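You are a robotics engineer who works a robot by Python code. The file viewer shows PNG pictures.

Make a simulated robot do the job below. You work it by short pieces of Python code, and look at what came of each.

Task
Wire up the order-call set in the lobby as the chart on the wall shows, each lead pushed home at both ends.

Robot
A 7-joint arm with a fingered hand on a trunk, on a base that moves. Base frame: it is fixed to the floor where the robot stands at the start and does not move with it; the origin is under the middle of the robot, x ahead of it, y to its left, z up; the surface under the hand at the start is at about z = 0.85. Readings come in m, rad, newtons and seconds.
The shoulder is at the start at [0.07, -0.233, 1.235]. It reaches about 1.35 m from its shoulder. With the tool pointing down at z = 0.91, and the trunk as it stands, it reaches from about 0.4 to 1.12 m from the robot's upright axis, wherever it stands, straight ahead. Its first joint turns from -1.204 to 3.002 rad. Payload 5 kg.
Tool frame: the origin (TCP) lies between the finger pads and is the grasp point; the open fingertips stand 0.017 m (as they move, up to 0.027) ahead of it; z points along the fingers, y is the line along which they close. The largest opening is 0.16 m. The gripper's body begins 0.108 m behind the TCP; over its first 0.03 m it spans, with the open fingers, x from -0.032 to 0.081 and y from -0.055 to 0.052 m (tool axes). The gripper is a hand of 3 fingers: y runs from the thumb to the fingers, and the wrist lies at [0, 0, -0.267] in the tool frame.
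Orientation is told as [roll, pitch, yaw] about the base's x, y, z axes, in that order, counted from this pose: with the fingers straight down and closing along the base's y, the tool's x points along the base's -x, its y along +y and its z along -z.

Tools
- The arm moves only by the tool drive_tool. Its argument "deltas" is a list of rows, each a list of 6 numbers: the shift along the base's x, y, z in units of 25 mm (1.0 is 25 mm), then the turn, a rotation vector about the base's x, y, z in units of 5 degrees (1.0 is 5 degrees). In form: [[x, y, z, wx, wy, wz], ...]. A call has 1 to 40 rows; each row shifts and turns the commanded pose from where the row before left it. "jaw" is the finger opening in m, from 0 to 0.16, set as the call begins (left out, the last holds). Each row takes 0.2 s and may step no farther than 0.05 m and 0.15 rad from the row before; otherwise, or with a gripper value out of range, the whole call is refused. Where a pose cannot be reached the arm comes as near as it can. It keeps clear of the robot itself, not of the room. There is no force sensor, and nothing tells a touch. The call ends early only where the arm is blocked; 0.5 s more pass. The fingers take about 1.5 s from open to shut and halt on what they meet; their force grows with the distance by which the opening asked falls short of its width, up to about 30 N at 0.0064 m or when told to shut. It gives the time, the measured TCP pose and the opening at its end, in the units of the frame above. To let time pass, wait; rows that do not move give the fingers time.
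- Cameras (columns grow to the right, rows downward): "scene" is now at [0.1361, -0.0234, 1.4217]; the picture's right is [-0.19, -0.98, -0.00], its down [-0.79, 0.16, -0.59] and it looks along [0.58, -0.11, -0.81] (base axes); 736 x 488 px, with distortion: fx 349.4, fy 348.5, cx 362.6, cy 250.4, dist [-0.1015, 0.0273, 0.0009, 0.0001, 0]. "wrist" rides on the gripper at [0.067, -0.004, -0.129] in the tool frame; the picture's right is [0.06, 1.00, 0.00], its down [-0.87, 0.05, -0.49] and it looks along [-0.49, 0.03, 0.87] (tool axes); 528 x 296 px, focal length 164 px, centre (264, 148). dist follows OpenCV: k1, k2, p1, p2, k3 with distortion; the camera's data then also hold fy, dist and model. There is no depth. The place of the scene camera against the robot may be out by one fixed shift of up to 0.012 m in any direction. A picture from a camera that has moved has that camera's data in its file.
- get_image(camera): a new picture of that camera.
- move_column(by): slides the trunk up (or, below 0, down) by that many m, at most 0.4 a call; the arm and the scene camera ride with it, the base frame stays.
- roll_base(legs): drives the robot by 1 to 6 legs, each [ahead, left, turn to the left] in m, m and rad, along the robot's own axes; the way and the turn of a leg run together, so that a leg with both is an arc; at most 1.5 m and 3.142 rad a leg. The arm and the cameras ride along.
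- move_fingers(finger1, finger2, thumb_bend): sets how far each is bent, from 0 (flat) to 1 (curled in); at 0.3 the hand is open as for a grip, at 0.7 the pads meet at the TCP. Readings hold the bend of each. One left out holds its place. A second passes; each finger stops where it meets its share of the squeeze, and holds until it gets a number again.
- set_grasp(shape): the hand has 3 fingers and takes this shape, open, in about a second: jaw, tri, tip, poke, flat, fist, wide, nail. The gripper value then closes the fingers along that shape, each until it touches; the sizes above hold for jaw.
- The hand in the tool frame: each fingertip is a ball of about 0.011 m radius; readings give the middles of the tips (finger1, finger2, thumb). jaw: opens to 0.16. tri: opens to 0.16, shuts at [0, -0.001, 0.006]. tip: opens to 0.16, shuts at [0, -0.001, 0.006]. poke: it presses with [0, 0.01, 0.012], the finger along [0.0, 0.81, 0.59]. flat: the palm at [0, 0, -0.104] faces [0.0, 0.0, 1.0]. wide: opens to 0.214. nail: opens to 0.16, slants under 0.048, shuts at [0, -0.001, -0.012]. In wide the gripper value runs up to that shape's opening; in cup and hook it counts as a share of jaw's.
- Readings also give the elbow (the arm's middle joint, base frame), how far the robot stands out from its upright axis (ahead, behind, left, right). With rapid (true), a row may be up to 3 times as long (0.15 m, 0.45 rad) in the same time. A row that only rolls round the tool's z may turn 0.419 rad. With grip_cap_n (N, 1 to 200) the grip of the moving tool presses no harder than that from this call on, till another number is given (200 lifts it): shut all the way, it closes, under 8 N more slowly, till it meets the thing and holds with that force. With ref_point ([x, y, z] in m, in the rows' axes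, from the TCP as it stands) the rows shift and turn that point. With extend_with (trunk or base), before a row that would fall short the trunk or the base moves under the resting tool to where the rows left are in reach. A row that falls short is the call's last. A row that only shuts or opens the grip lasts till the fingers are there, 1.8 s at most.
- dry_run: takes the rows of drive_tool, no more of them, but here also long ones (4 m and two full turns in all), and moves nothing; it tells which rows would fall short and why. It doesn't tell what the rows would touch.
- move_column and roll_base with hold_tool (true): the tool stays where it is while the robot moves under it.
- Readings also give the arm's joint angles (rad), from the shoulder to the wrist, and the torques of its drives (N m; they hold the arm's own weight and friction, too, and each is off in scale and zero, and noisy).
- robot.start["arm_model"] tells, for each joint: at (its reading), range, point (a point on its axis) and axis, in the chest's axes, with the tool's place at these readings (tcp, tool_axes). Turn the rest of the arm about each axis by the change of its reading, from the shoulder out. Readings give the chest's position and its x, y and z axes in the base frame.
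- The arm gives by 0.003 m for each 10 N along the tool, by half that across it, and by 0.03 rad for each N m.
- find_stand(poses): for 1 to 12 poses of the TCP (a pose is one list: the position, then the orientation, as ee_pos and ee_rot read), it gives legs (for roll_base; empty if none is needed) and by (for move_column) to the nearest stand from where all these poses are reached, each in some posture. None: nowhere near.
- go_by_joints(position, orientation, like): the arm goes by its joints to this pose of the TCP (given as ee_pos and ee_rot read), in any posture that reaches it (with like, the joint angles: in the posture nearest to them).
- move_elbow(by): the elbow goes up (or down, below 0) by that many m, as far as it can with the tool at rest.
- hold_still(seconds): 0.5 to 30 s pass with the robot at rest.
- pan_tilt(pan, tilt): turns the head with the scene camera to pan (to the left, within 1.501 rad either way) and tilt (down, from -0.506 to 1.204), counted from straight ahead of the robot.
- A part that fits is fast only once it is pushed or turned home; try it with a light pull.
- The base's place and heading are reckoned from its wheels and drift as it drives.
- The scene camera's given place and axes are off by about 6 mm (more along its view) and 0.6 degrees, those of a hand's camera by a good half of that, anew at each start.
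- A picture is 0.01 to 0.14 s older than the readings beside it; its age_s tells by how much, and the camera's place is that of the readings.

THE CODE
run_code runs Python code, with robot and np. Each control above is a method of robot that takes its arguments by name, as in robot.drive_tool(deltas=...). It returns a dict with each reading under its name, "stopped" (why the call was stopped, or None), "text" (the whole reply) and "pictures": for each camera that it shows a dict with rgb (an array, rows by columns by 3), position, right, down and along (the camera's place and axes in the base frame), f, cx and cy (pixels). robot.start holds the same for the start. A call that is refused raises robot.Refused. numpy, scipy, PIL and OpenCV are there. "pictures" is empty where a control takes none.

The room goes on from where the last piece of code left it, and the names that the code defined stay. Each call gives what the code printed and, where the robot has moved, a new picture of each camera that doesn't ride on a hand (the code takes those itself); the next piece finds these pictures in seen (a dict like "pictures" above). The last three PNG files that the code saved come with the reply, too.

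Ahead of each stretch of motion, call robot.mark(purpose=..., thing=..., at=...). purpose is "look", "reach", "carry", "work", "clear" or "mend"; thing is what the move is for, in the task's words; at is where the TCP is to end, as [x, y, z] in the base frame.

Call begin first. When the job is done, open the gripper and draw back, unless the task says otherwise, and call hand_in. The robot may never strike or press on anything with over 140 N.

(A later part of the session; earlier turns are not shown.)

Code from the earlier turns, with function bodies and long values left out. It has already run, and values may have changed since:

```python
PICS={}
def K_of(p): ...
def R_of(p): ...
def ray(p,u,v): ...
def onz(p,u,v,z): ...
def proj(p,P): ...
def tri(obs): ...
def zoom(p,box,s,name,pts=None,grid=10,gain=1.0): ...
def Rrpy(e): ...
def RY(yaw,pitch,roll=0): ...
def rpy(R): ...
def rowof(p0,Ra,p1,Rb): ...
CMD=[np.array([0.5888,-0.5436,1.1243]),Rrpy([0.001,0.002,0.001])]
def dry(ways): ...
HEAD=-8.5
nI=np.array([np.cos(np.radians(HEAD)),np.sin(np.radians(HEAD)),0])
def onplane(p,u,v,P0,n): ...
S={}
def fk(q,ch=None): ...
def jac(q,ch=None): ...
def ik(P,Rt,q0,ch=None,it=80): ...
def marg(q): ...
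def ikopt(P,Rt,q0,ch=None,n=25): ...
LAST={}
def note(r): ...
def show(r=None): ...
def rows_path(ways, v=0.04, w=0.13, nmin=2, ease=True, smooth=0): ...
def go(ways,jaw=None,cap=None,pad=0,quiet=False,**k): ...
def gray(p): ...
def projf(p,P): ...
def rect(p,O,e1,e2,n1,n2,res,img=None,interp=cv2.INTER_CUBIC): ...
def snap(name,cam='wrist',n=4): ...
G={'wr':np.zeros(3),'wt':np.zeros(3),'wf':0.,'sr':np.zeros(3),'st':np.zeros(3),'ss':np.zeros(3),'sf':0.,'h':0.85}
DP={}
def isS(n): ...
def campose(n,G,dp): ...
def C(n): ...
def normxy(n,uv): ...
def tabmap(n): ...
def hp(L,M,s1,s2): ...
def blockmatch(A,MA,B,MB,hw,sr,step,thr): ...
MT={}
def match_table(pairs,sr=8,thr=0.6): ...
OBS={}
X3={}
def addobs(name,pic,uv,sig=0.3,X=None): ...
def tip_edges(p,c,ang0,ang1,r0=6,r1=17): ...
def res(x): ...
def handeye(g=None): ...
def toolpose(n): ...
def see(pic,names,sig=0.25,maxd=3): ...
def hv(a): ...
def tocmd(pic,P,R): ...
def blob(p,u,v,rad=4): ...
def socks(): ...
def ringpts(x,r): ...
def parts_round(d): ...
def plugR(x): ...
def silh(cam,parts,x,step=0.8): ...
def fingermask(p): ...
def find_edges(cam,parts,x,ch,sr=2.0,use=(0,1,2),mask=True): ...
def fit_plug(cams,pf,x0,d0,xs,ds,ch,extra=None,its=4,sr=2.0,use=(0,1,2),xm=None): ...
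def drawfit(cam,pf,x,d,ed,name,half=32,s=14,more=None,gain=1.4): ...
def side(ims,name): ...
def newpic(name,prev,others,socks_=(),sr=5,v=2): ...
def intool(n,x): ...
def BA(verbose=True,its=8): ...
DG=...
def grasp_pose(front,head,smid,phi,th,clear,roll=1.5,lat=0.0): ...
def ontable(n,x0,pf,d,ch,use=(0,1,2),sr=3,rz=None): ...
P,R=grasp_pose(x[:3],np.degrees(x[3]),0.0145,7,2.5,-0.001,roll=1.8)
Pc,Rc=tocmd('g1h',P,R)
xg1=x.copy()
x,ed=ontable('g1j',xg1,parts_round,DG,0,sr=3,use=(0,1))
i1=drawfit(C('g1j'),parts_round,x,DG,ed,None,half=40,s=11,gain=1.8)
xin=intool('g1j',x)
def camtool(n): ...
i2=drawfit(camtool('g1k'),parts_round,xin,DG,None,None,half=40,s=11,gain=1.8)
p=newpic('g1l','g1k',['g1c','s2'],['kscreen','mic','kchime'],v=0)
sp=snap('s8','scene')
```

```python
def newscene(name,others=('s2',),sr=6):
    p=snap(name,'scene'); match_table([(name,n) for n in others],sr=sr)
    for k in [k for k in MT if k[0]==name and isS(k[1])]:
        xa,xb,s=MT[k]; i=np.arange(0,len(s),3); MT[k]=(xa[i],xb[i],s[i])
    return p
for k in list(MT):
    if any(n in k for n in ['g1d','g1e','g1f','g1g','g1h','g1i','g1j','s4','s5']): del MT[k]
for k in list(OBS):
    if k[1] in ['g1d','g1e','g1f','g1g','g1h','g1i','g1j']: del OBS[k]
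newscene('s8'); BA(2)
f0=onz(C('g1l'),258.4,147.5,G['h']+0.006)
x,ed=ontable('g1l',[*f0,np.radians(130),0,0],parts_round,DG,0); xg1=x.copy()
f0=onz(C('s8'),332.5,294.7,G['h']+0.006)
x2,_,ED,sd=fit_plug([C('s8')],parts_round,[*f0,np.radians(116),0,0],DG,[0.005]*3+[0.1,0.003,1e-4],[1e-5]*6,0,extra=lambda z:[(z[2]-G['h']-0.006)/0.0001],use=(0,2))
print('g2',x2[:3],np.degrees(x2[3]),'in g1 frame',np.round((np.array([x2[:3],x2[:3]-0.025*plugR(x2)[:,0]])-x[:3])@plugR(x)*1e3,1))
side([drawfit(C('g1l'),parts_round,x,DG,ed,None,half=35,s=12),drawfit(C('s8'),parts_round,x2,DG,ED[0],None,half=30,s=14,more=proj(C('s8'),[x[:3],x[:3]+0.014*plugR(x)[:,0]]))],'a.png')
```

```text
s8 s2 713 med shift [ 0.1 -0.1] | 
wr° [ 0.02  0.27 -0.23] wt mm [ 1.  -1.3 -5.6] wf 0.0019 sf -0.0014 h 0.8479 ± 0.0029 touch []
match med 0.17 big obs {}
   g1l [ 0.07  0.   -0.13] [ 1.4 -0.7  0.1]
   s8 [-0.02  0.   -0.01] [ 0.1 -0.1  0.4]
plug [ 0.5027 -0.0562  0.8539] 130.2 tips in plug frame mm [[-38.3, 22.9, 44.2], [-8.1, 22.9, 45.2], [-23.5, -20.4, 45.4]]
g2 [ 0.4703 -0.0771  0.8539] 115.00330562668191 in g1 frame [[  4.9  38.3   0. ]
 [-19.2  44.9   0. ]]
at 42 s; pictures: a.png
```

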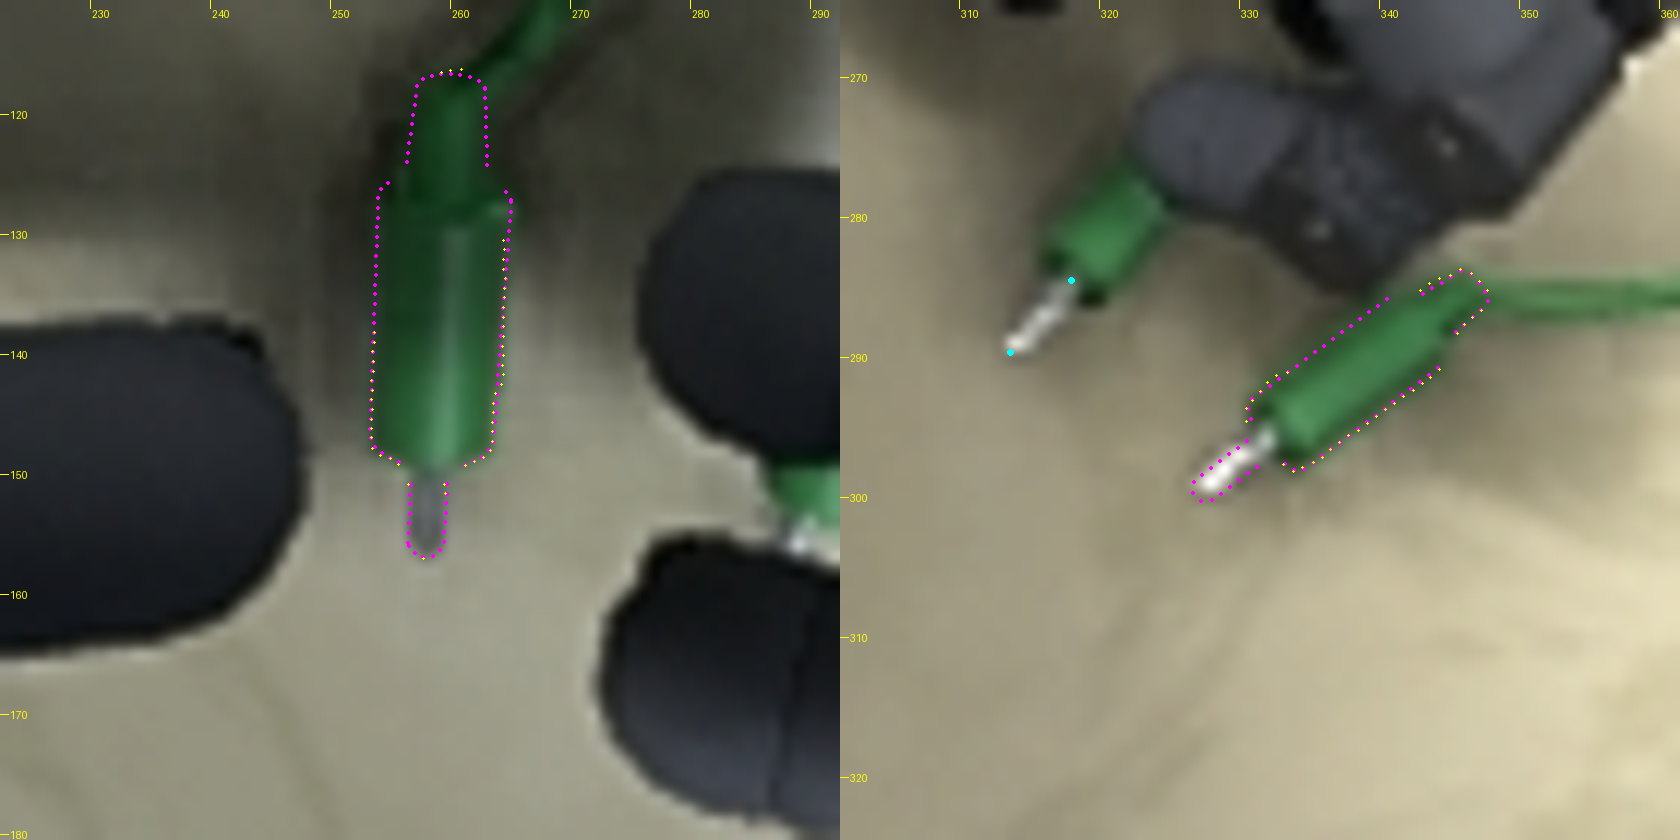

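```python
NT=np.array([[0.015,0.019,-0.012],[-0.015,0.019,-0.012],[0,-0.02,-0.0135]])
def nail_pose(front,head,sF2,phi,th,hc,roll=1.5,lat=0.0):
    # sF2: how far behind the body's front the front finger is to lie; hc: height of the lowest tip's middle over the table
    R=RY(head+phi,th,roll); M=np.array(front)-(sF2+0.0075)*hv(head)+lat*hv(head+90)
    P=M-R@np.array([-0.0075,-0.0005,-0.005])
    P[2]=G['h']+hc-(NT@R.T)[:,2].min()
    return P,R
P,R=nail_pose(xg1[:3],np.degrees(xg1[3]),0.008,1,2,0.0125); Pc,Rc=tocmd('g1l',P,R); print(P,Pc)
go([(Pc+[0,0,0.012],Rc),(Pc,Rc)],jaw=0.017,v=0.008,pad=1)
p=newpic('g1m','g1l',['g1c','s2'],v=0)
x,ed=ontable('g1m',xg1,parts_round,DG,0,sr=3)
drawfit(C('g1m'),parts_round,x,DG,ed,'a.png',half=45,s=11,gain=1.8)
```

```text
[ 0.5171 -0.0739  0.8485] [ 0.5169 -0.0732  0.8493]
t 43.6 stop None pos [0.5169, -0.0727, 0.8519] rot° [  1.66  -2.23 131.09] gap 0.0165 
 q [1.897, 0.48, -2.032, 2.316, -1.138, 0.054, -0.517] tq [36.76, -2.71, 11.58, -2.73, -0.23, 0.44, 0.14] 
 tips [[0.0155, 0.0196, -0.0127], [-0.0152, 0.0183, -0.0127], [-0.0005, -0.0198, -0.0127]] err mm [-0.   0.5  2.6] chest [0.0049, -0.0033, 1.2365]
g1m g1l 134 med shift [0.8 1.3] | g1m g1c 90 med shift [0.4 0.9] | g1m s2 153 med shift [0.8 1.3] | 
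tool vis [ 0.5178 -0.0745  0.8501] [  1.69  -2.09 131.09] tips clear mm [4.  5.1 3.4]
plug [ 0.5025 -0.0562  0.8537] 130.3 tips in plug frame mm [[-40.1, 19.2, 9.1], [-9.4, 18.3, 10.2], [-23.6, -20.0, 8.5]]
at 44 s; pictures: scene, a.png
```

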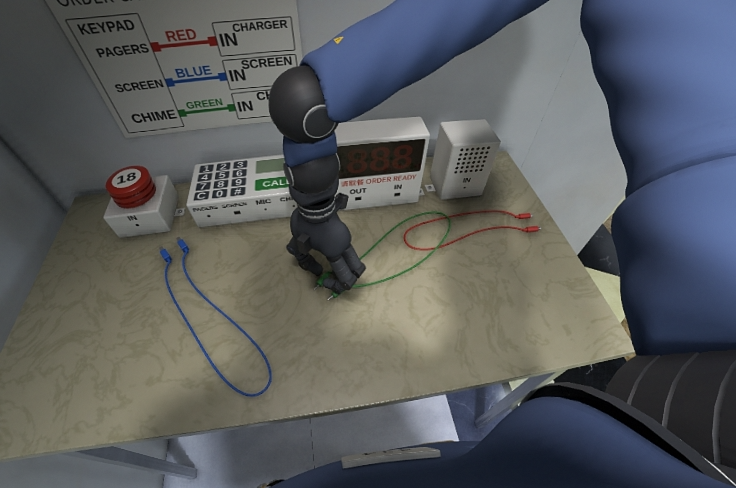

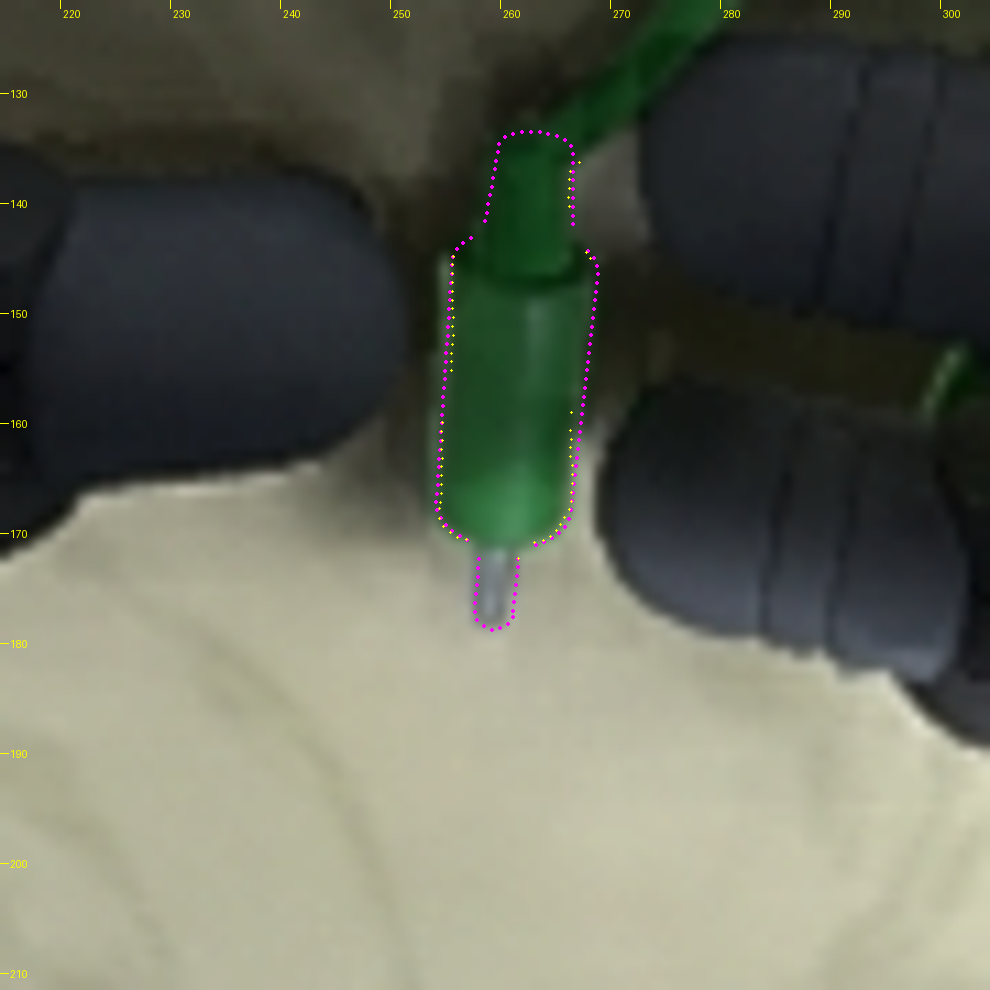

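```python
xg1=x.copy()
robot.mark(purpose='reach',thing='green lead plug',at=list(CMD[0]))
go([(CMD[0]+0.0015*hv(130)+[0,0,0.0005],CMD[1])],jaw=0.0,cap=6,nmin=1,pad=1,quiet=True)
go([(CMD[0],CMD[1])],jaw=0.0,cap=6,nmin=3)
p=snap('g1n'); DP['g1n']=DP['g1m'].copy()
robot.mark(purpose='carry',thing='green lead plug',at=list(X3['chime']-0.06*nI))
go([(CMD[0]+[0,0,0.024],CMD[1])],v=0.008,pad=1)
p=newpic('g1o','g1m',['g1c','s2'],v=0)
xin=intool('g1m',xg1)
side([drawfit(camtool(n),parts_round,xin,DG,None,None,half=40,s=11,gain=1.8) for n in ['g1n','g1o']],'a.png')
sp=snap('s9','scene'); zoom(sp,(280,220,380,310),12,'b.png',gain=1.5)
```

```text
t 45.5 stop None pos [0.5171, -0.0716, 0.8508] rot° [  1.72  -2.23 131.04] gap 0.0049 
 q [1.899, 0.476, -2.028, 2.314, -1.14, 0.059, -0.513] tq [36.24, -3.22, 10.91, -3.36, 0.48, 0.33, 0.25] 
 tips [[0.0153, 0.0078, -0.0114], [-0.0145, 0.016, -0.0125], [0.0, -0.016, -0.0127]] err mm [1.2 0.5 1. ] chest [0.0049, -0.0034, 1.2364]
t 47.0 stop None pos [0.5173, -0.0719, 0.8753] rot° [  1.26  -2.12 130.98] gap 0.0036 
 q [1.941, 0.483, -2.014, 2.332, -1.141, 0.094, -0.499] tq [40.12, -2.79, 13.48, -4.28, 0.06, 0.64, 0.22] 
 tips [[0.0153, 0.0078, -0.0114], [-0.0152, 0.0173, -0.0104], [0.0005, -0.0144, -0.0129]] err mm [1.4 0.2 1.5] chest [0.0047, -0.0048, 1.2346]
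g1o g1m 122 med shift [ 1.1 -0.3] | g1o g1c 109 med shift [ 1.2 -0.2] | g1o s2 143 med shift [ 1.1 -0.3] | 
tool vis [ 0.5173 -0.073   0.8725] [  1.31  -1.96 131.08] tips clear mm [24.6 24.8 26.1]
at 47 s; pictures: scene, a.png, b.png
```

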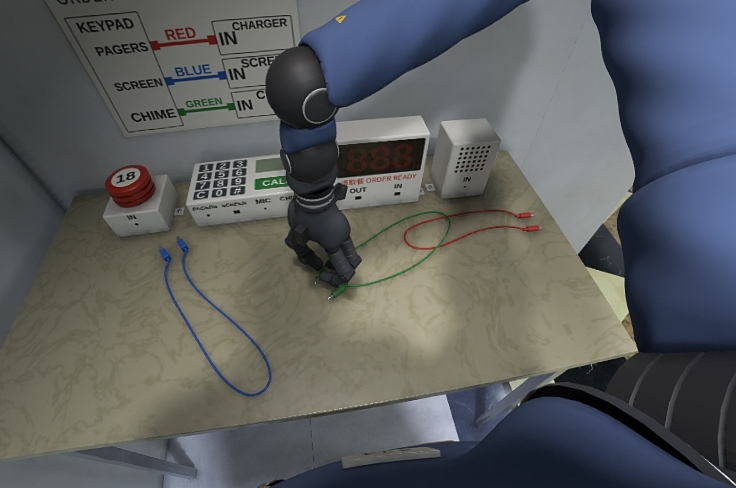

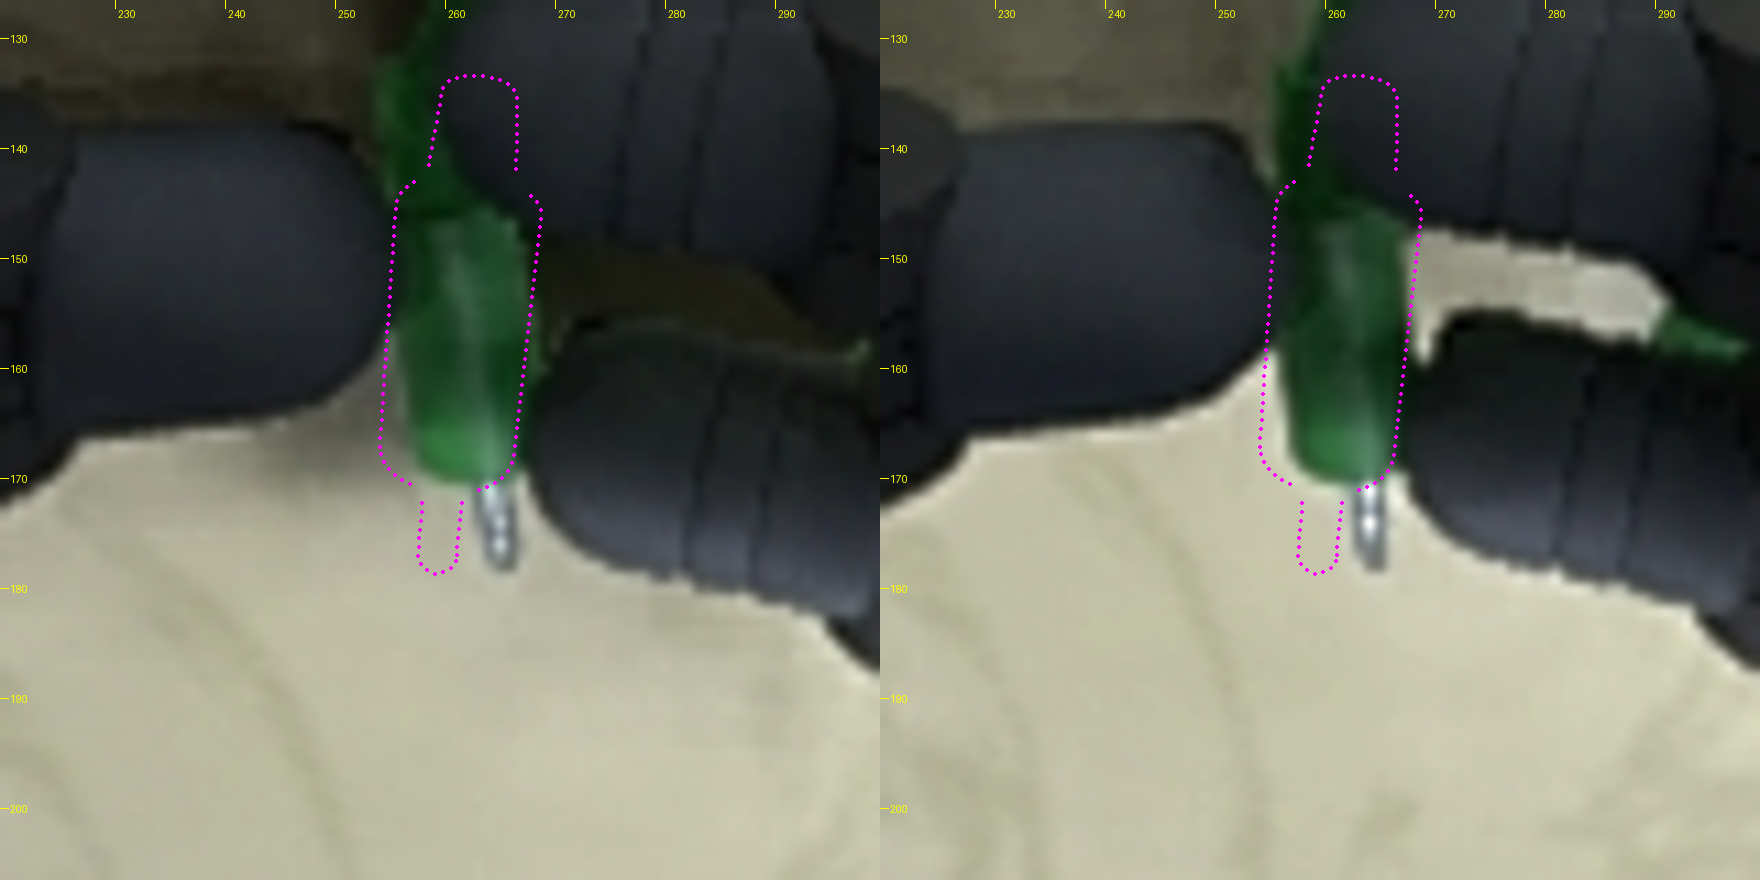

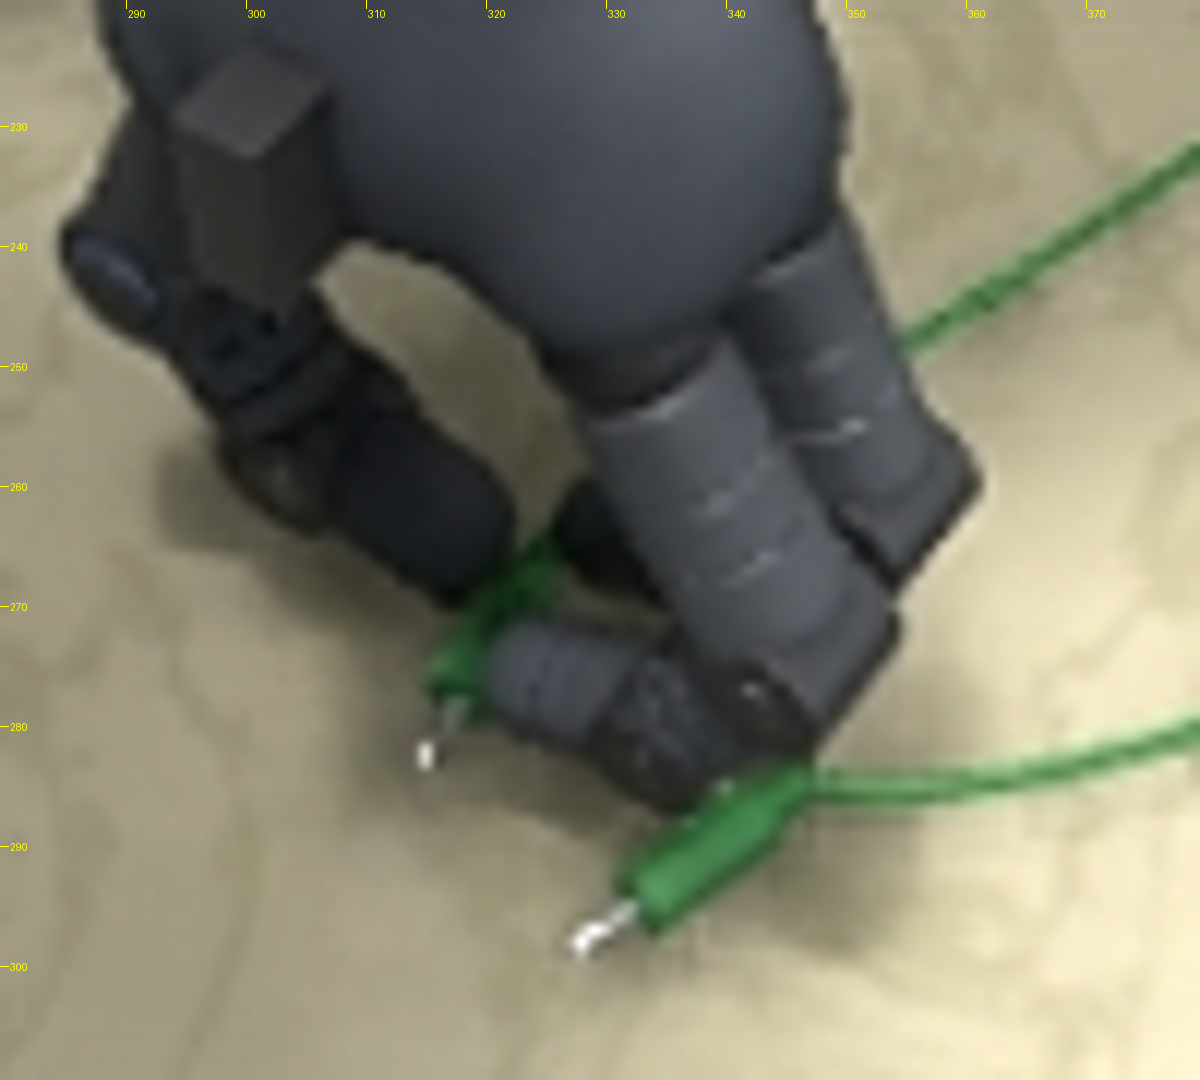

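```python
go([(CMD[0]+[0,0,0.012],CMD[1])],jaw=0.0,cap=18,nmin=4,pad=1)
p=newpic('g1p','g1o',['g1c','s2'],['kscreen','mic','kchime'],v=0)
newscene('s10'); BA(0)
def scene_in_tool(s,n):
    p=dict(C(s)); pv,Rv=toolpose(n); R=Rv.T@R_of(p); p.update(position=Rv.T@(p['position']-pv),right=R[:,0],down=R[:,1],along=R[:,2]); return p
def inhand(n,x0,pf,d,ch,s=None,xs=(0.0015,0.005,0.003,0.2,0.06,1e-4),use=(0,1),sr=3,name='a.png',xm=None):
    cams=[camtool(k) for k in np.atleast_1d(n)]+([scene_in_tool(s,np.atleast_1d(n)[-1])] if s else [])
    x,_,ED,sd=fit_plug(cams,pf,x0,d,xs,[1e-5]*len(d),ch,use=use,sr=sr,its=6,xm=xm)
    u=plugR(x)[:,0]
    print('in hand mm',np.round(x[:3]*1e3,1),'dir',np.round(u,3),'sd',np.round(sd[:3]*1e3,2),np.round(np.degrees(sd[3:5]),1),'edges',[len(e) for e in ED])
    if name: side([drawfit(c,pf,x,d,e,None,half=30,s=14,gain=1.7) for c,e in zip(cams,ED)][-3:],name)
    return x
x0=xin+[0,0.003,0,np.radians(-9),0,0]
xh=inhand('g1p',x0,parts_round,DG,0,'s10'); print(xin)
```

```text
t 48.1 stop None pos [0.5167, -0.0715, 0.8853] rot° [  1.26  -2.12 130.98] gap 0.0007 
 q [1.957, 0.489, -2.002, 2.337, -1.148, 0.115, -0.494] tq [39.06, -2.97, 14.43, -4.81, 0.09, 0.71, 0.22] 
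 tips [[0.0152, 0.0083, -0.0101], [-0.0134, 0.0143, -0.0118], [0.0, -0.0144, -0.0134]] err mm [ 0.8  0.6 -0.5] chest [0.0047, -0.0048, 1.2346]
g1p g1o 169 med shift [-0.6  0.5] | g1p g1c 112 med shift [-0.5  0.4] | g1p s2 166 med shift [-0.6  0.5] | 
tool vis [ 0.5171 -0.0728  0.8838] [  1.33  -1.97 131.07] tips clear mm [34.7 37.5 38. ]
s10 s2 719 med shift [0.1 0.2] | 
in hand mm [-24.2   0.8  -3.3] dir [-0.995  0.094 -0.017] sd [0.33 0.07 0.41] [0.3 1.5] edges [50, 20]
[-0.024  -0.0006 -0.0026 -3.1268  0.0359  3.1118]
at 48 s; pictures: scene, a.png
```

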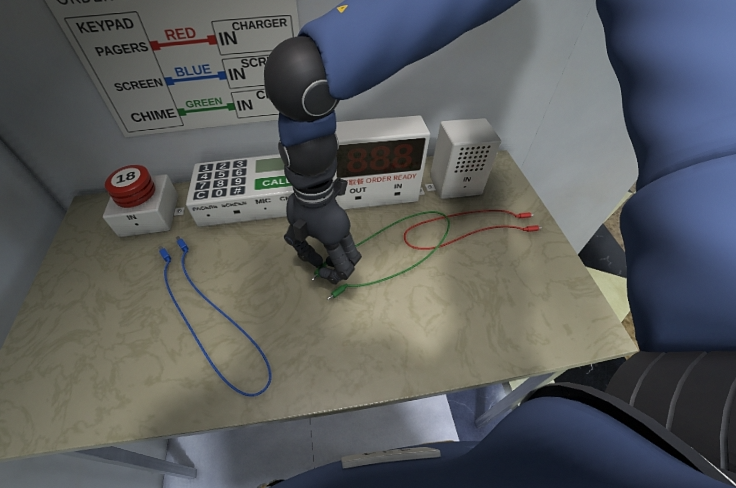

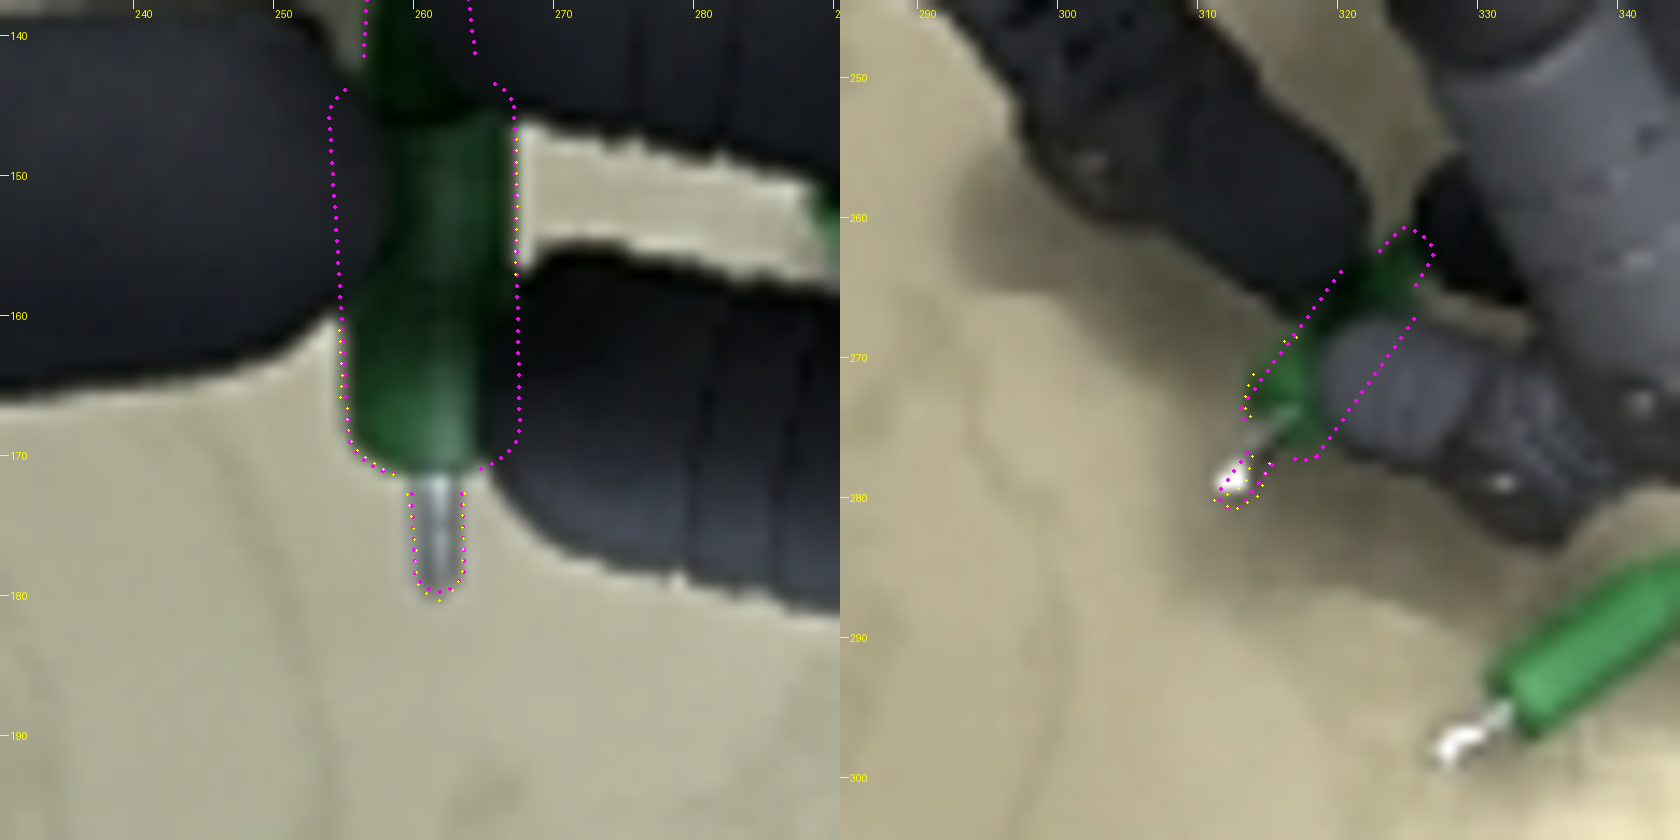

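```python
print(LAST['bend'])
def frame_from(u,up):
    u=np.array(u,float)/np.linalg.norm(u); y=np.cross(up,u); y/=np.linalg.norm(y); return np.array([u,y,np.cross(u,y)]).T
def ins_pose(xh,Lp,sock,gap,dyaw=0,dpitch=0,head=None,roll=0,up=(0,0,-1.)):
    # tool pose with the pin's tip 'gap' in front of the socket's mouth
    head=HEAD if head is None else head
    Ft=frame_from(plugR(xh)[:,0],np.array(up)); Fw=plugR([0,0,0,np.radians(head+dyaw),np.radians(dpitch),np.radians(roll)])
    R=Fw@Ft.T; tip=xh[:3]+Lp*plugR(xh)[:,0]
    return np.array(sock)-gap*hv(head)-R@tip,R
kd=X3['pagers']-X3['kchime']; print('keypad head',np.degrees(np.arctan2(-kd[0],kd[1])))
HEAD=-7.7
sock=X3['chime'].copy(); sock=onz(C('s2'),*OBS[('chime','s2')][2],G['h']+0.036); print(sock)
P,R=ins_pose(xh,0.014,sock+[0,0,0.03],0.10,dpitch=2); Pc,Rc=tocmd('g1p',P,R)
ways=[(CMD[0]+[0.0,-0.03,0.05],RY(115,2,1)),(Pc+[-0.01,0.1,0.04],RY(30,2,0)),(Pc,Rc)]
dry(ways); print(Pc,np.degrees(rpy(Rc)))
go([(CMD[0]+[0,0,0.01],CMD[1])],jaw=0.0,cap=30,nmin=3,pad=1)
p=newpic('g1q','g1p',['g1c','s2'],['kscreen','mic','kchime'],v=0)
newscene('s11'); BA(0)
xh=inhand('g1q',xh,parts_round,DG,0,'s11')
```

```text
[0.75, 0.73, 0.6]
keypad head -7.68717198146506
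[ 0.6464 -0.4419  0.8839]
every row is in reach
fingertips at the last pose, as now bent (base frame): [[0.496, -0.41, 0.921], [0.527, -0.411, 0.924], [0.506, -0.435, 0.925]]
[ 0.5089 -0.4209  0.9114] [  0.0926  -1.1055 -13.0808]
t 49.0 stop None pos [0.5167, -0.0717, 0.8954] rot° [  1.26  -2.12 131.04] gap 0.0002 
 q [1.969, 0.492, -1.99, 2.339, -1.154, 0.134, -0.492] tq [39.09, -2.45, 13.76, -5.35, 0.31, 0.47, 0.14] 
 tips [[0.0152, 0.0083, -0.0101], [-0.0152, 0.0131, -0.0111], [0.0004, -0.0139, -0.0124]] err mm [ 0.8  0.4 -0.4] chest [0.0045, -0.0048, 1.2346]
g1q g1p 211 med shift [-1.5 -1.4] | g1q g1c 123 med shift [-1.6 -1.4] | g1q s2 212 med shift [-1.6 -1.5] | 
tool vis [ 0.5173 -0.0734  0.8942] [  1.36  -2.   131.07] tips clear mm [44.8 46.9 47.1]
s11 s2 715 med shift [0.  0.2] | 
in hand mm [-23.3  -0.1  -4.3] dir [-0.998  0.06  -0.036] sd [0.32 0.07 0.37] [0.3 1.4] edges [48, 16]
at 51 s; pictures: scene, a.png
```

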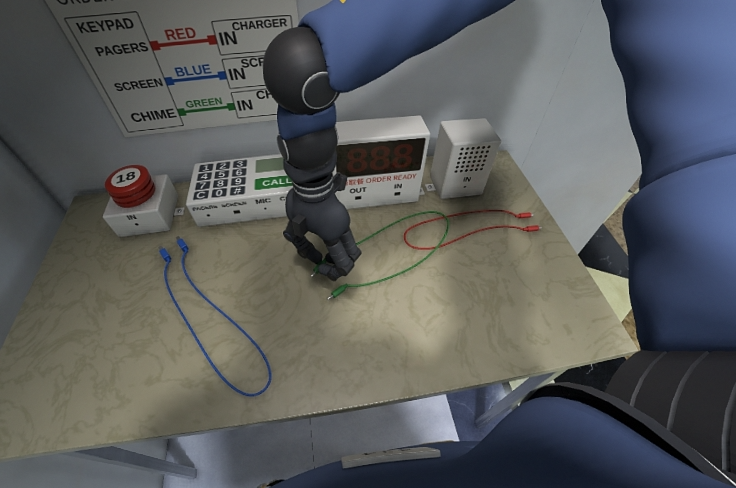

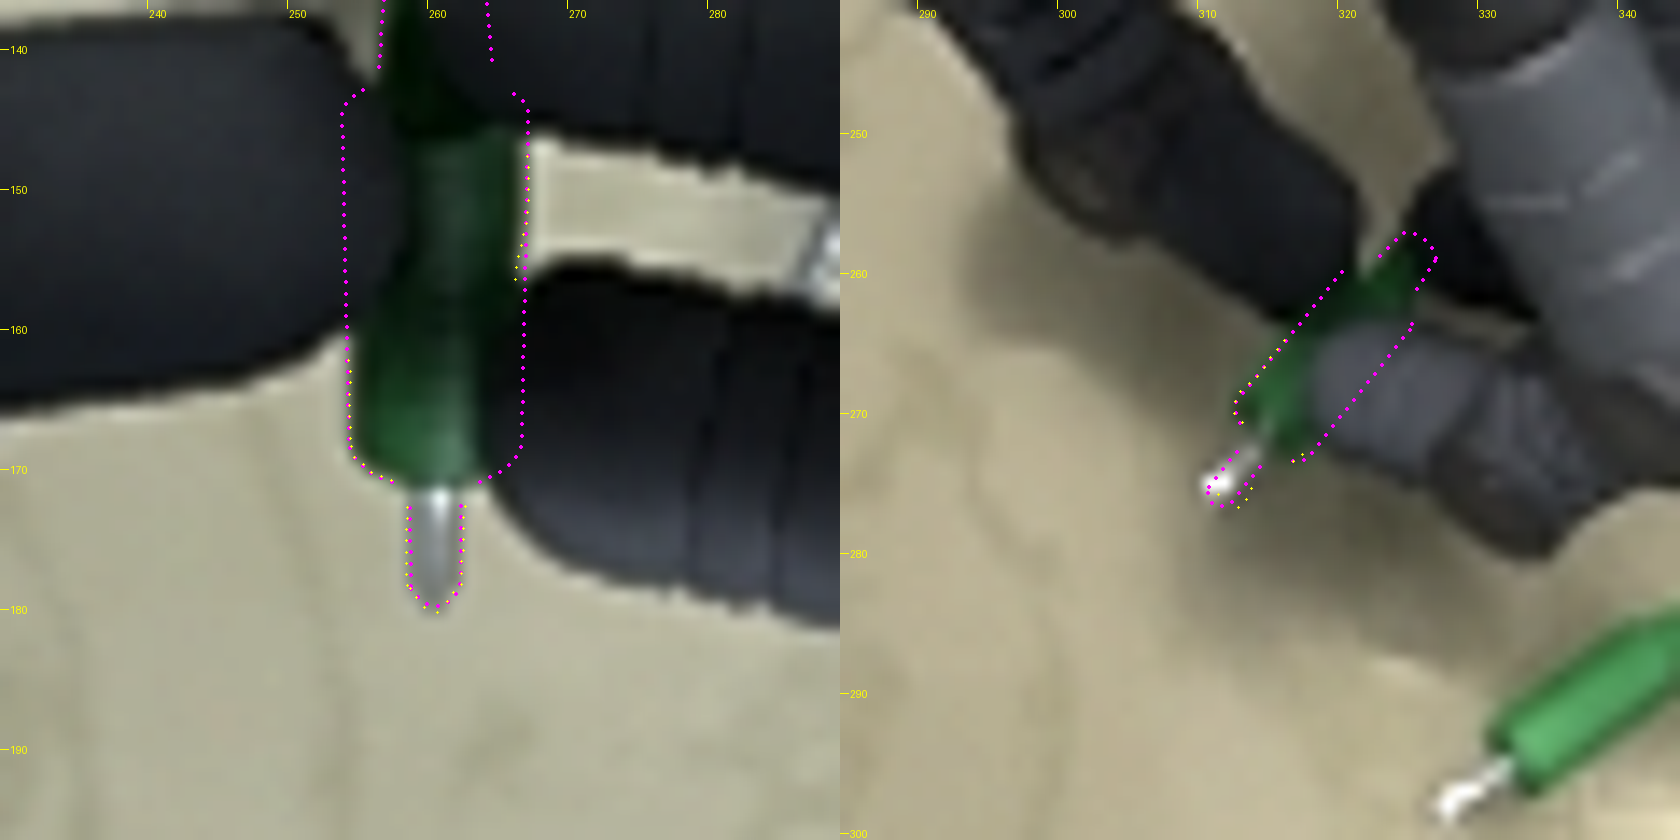

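```python
xh[:3]=[-0.0240,-0.0001,-0.0034]
P,R=ins_pose(xh,0.014,sock+[0,0,0.04],0.085,dpitch=2); Pc,Rc=tocmd('g1q',P,R)
ways=[(CMD[0]+[0.0,-0.03,0.05],RY(112,2,1)),(Pc+[-0.005,0.1,0.03],RY(25,1,0)),(Pc,Rc)]
robot.mark(purpose='carry',thing='green lead plug',at=list(sock-0.04*hv(HEAD)))
go(ways,v=0.03,w=0.13,smooth=3,pad=1)
p=snap('c1a'); DP['c1a']=np.zeros(6)
match_table([('c1a',n) for n in ['w0','s2','s0']],sr=7)
newscene('s12'); BA(2)
zoom(p,(0,0,528,296),3,'w.png',grid=50,gain=1.2,pts=proj(C('c1a'),[sock,X3['screen']]))
```

```text
t 56.0 stop None pos [0.5236, -0.4223, 0.9207] rot° [ -0.17   0.   -11.06] gap 0.0002 
 q [2.168, 1.229, -2.15, 2.328, -1.438, 0.124, 1.243] tq [25.82, -20.51, 14.46, -5.14, -0.12, 0.33, 0.24] 
 tips [[0.0152, 0.0083, -0.0101], [-0.0152, 0.0131, -0.0111], [0.0004, -0.0139, -0.0124]] err mm [-0.2  0.1 -0.8] chest [0.0034, -0.0054, 1.2322]
c1a w0 54 med shift [1.8 0.9] | c1a s2 86 med shift [1.  0.6] | c1a s0 89 med shift [0.9 0.6] | 
s12 s2 766 med shift [0.1 0.1] | 
wr° [ 0.05  0.26 -0.24] wt mm [ 1.1 -1.2 -5.7] wf 0.0025 sf -0.001 h 0.8484 ± 0.0025 touch []
match med 0.16 big obs {}
   c1a [ 0.11  0.04 -0.05] [ 0.4 -0.1 -1.4]
   s12 [-0.01  0.    0.  ] [-0.  -0.1  0.1]
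at 56 s; pictures: scene, w.png
```

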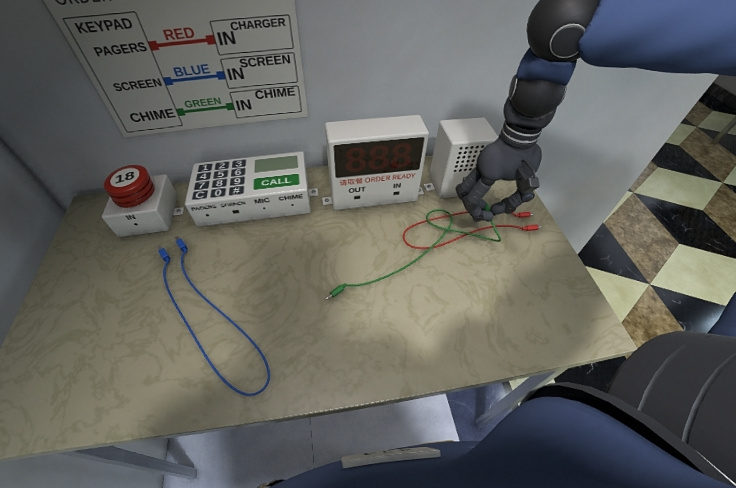

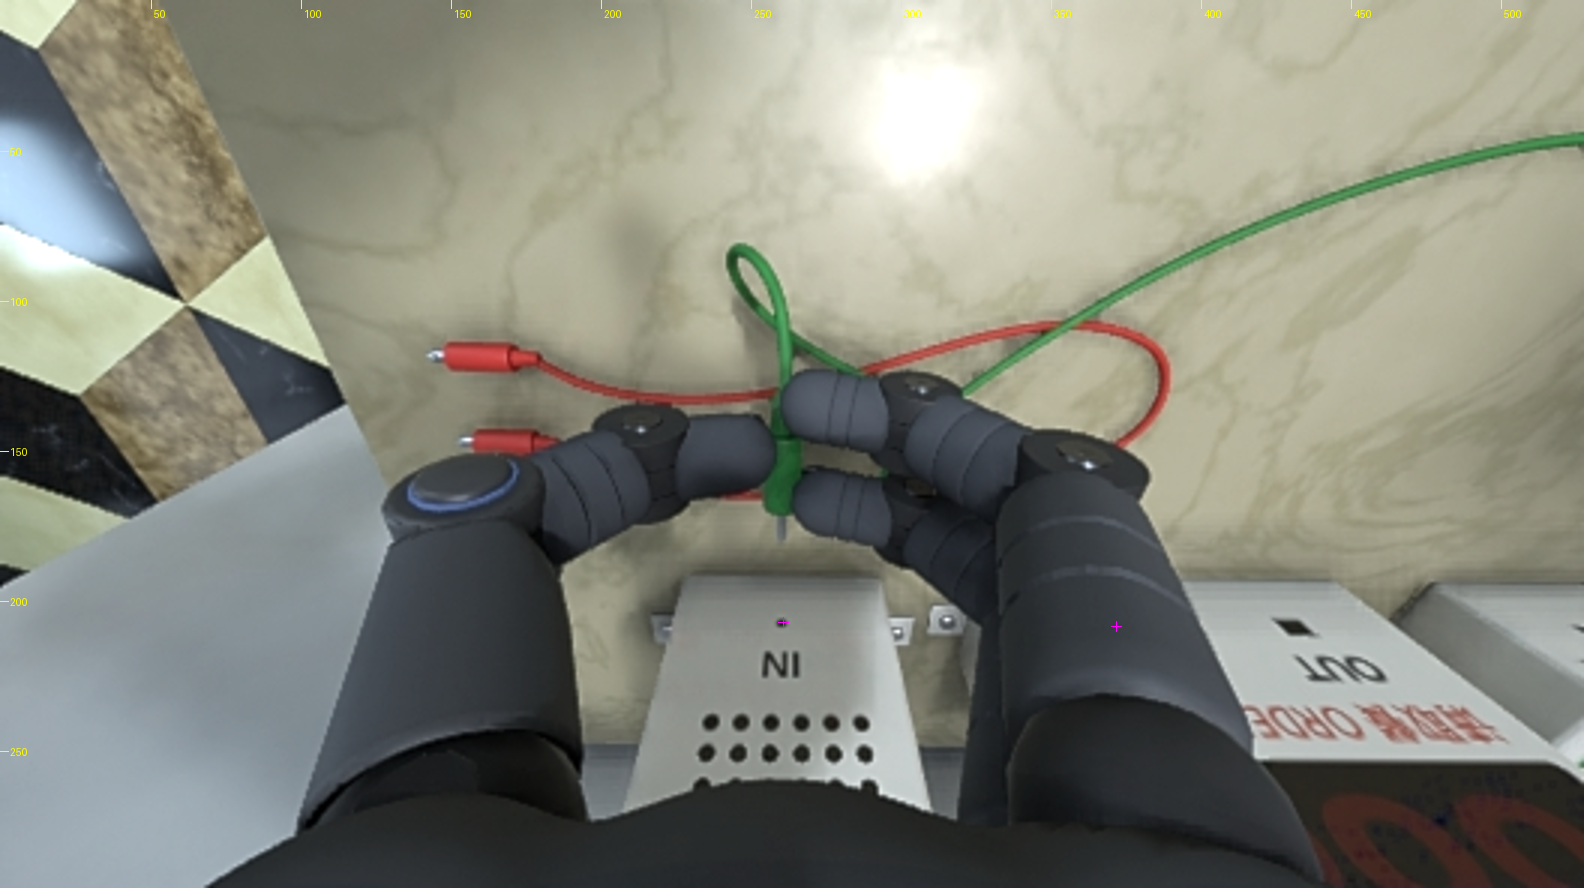

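```python
X3['chime']=sock.copy(); see('c1a',['chime','sout'],maxd=4); BA(0); print(X3['chime'],X3['chime'][2]-G['h'])
P,R=ins_pose(xh,0.014,X3['chime']+[0,0,0.003],0.03,dpitch=2); Pc,Rc=tocmd('c1a',P,R)
Pe,Re=ins_pose(xh,0.014,X3['chime'],-0.014,dpitch=2)
dry([(Pc,Rc),(Pe,Re)])
go([(Pc,Rc)],v=0.015,pad=1)
p=newpic('c1b','c1a',['w0','s2'],['chime','sout'],v=2)
newscene('s13'); BA(0); print(X3['chime'],X3['chime'][2]-G['h'])
zoom(p,(0,0,528,296),3,'w.png',grid=50,gain=1.2,pts=proj(C('c1b'),[X3['chime']]))
xh2=inhand(['c1a','c1b'],xh,parts_round,DG,0,xs=(0.0005,0.005,0.003,0.2,0.06,1e-4))
pv,Rv=toolpose('c1b'); tipw=pv+Rv@(xh2[:3]+0.014*plugR(xh2)[:,0])
zoom(PICS['s13'],(430,140,540,230),12,'b.png',gain=1.3,pts=proj(C('s13'),[tipw,pv+Rv@xh2[:3],X3['chime']]))
```

```text
[ 0.6464 -0.4427  0.8841] 0.03568741572866696
every row is in reach
fingertips at the last pose, as now bent (base frame): [[0.609, -0.427, 0.891], [0.64, -0.428, 0.892], [0.62, -0.451, 0.892]]
t 57.9 stop None pos [0.5797, -0.4315, 0.8836] rot° [ -0.23   0.34 -11.52] gap 0.0002 
 q [2.086, 1.162, -2.178, 2.189, -1.358, 0.082, 1.175] tq [29.24, -18.02, 15.59, -3.45, 0.04, 0.51, 0.23] 
 tips [[0.0152, 0.0083, -0.0101], [-0.0152, 0.0131, -0.0111], [0.0004, -0.0139, -0.0124]] err mm [ 0.6 -0.4 -1. ] chest [0.0041, -0.0061, 1.2324]
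c1b c1a 31 med shift [-0.6  1. ] | c1b w0 20 med shift [-0.7  0.7] | c1b s2 32 med shift [-0.8  0.9] | 
wr° [ 0.04  0.27 -0.28] wt mm [ 1.  -1.2 -5.7] wf 0.0024 sf -0.001 h 0.8477 ± 0.0024 touch []
match med 0.16 big obs {}
   s12 [-0.01  0.    0.  ] [-0.  -0.1  0.1]
   c1b [ 0.04  0.04 -0.24] [-0.1 -0.5 -0.5]
tool vis [ 0.579  -0.4318  0.8828] [ -0.08   0.14 -11.3 ] tips clear mm [34.2 35.2 36.5]
s13 s2 778 med shift [0.1 0.1] | 
[ 0.6468 -0.4428  0.8834] 0.03568311886869435
in hand mm [-24.2  -0.5  -3.3] dir [-0.997  0.063 -0.043] sd [0.47 0.07 0.61] [0.3 1.3] edges [46, 20]
at 58 s; pictures: scene, w.png, a.png, b.png
```

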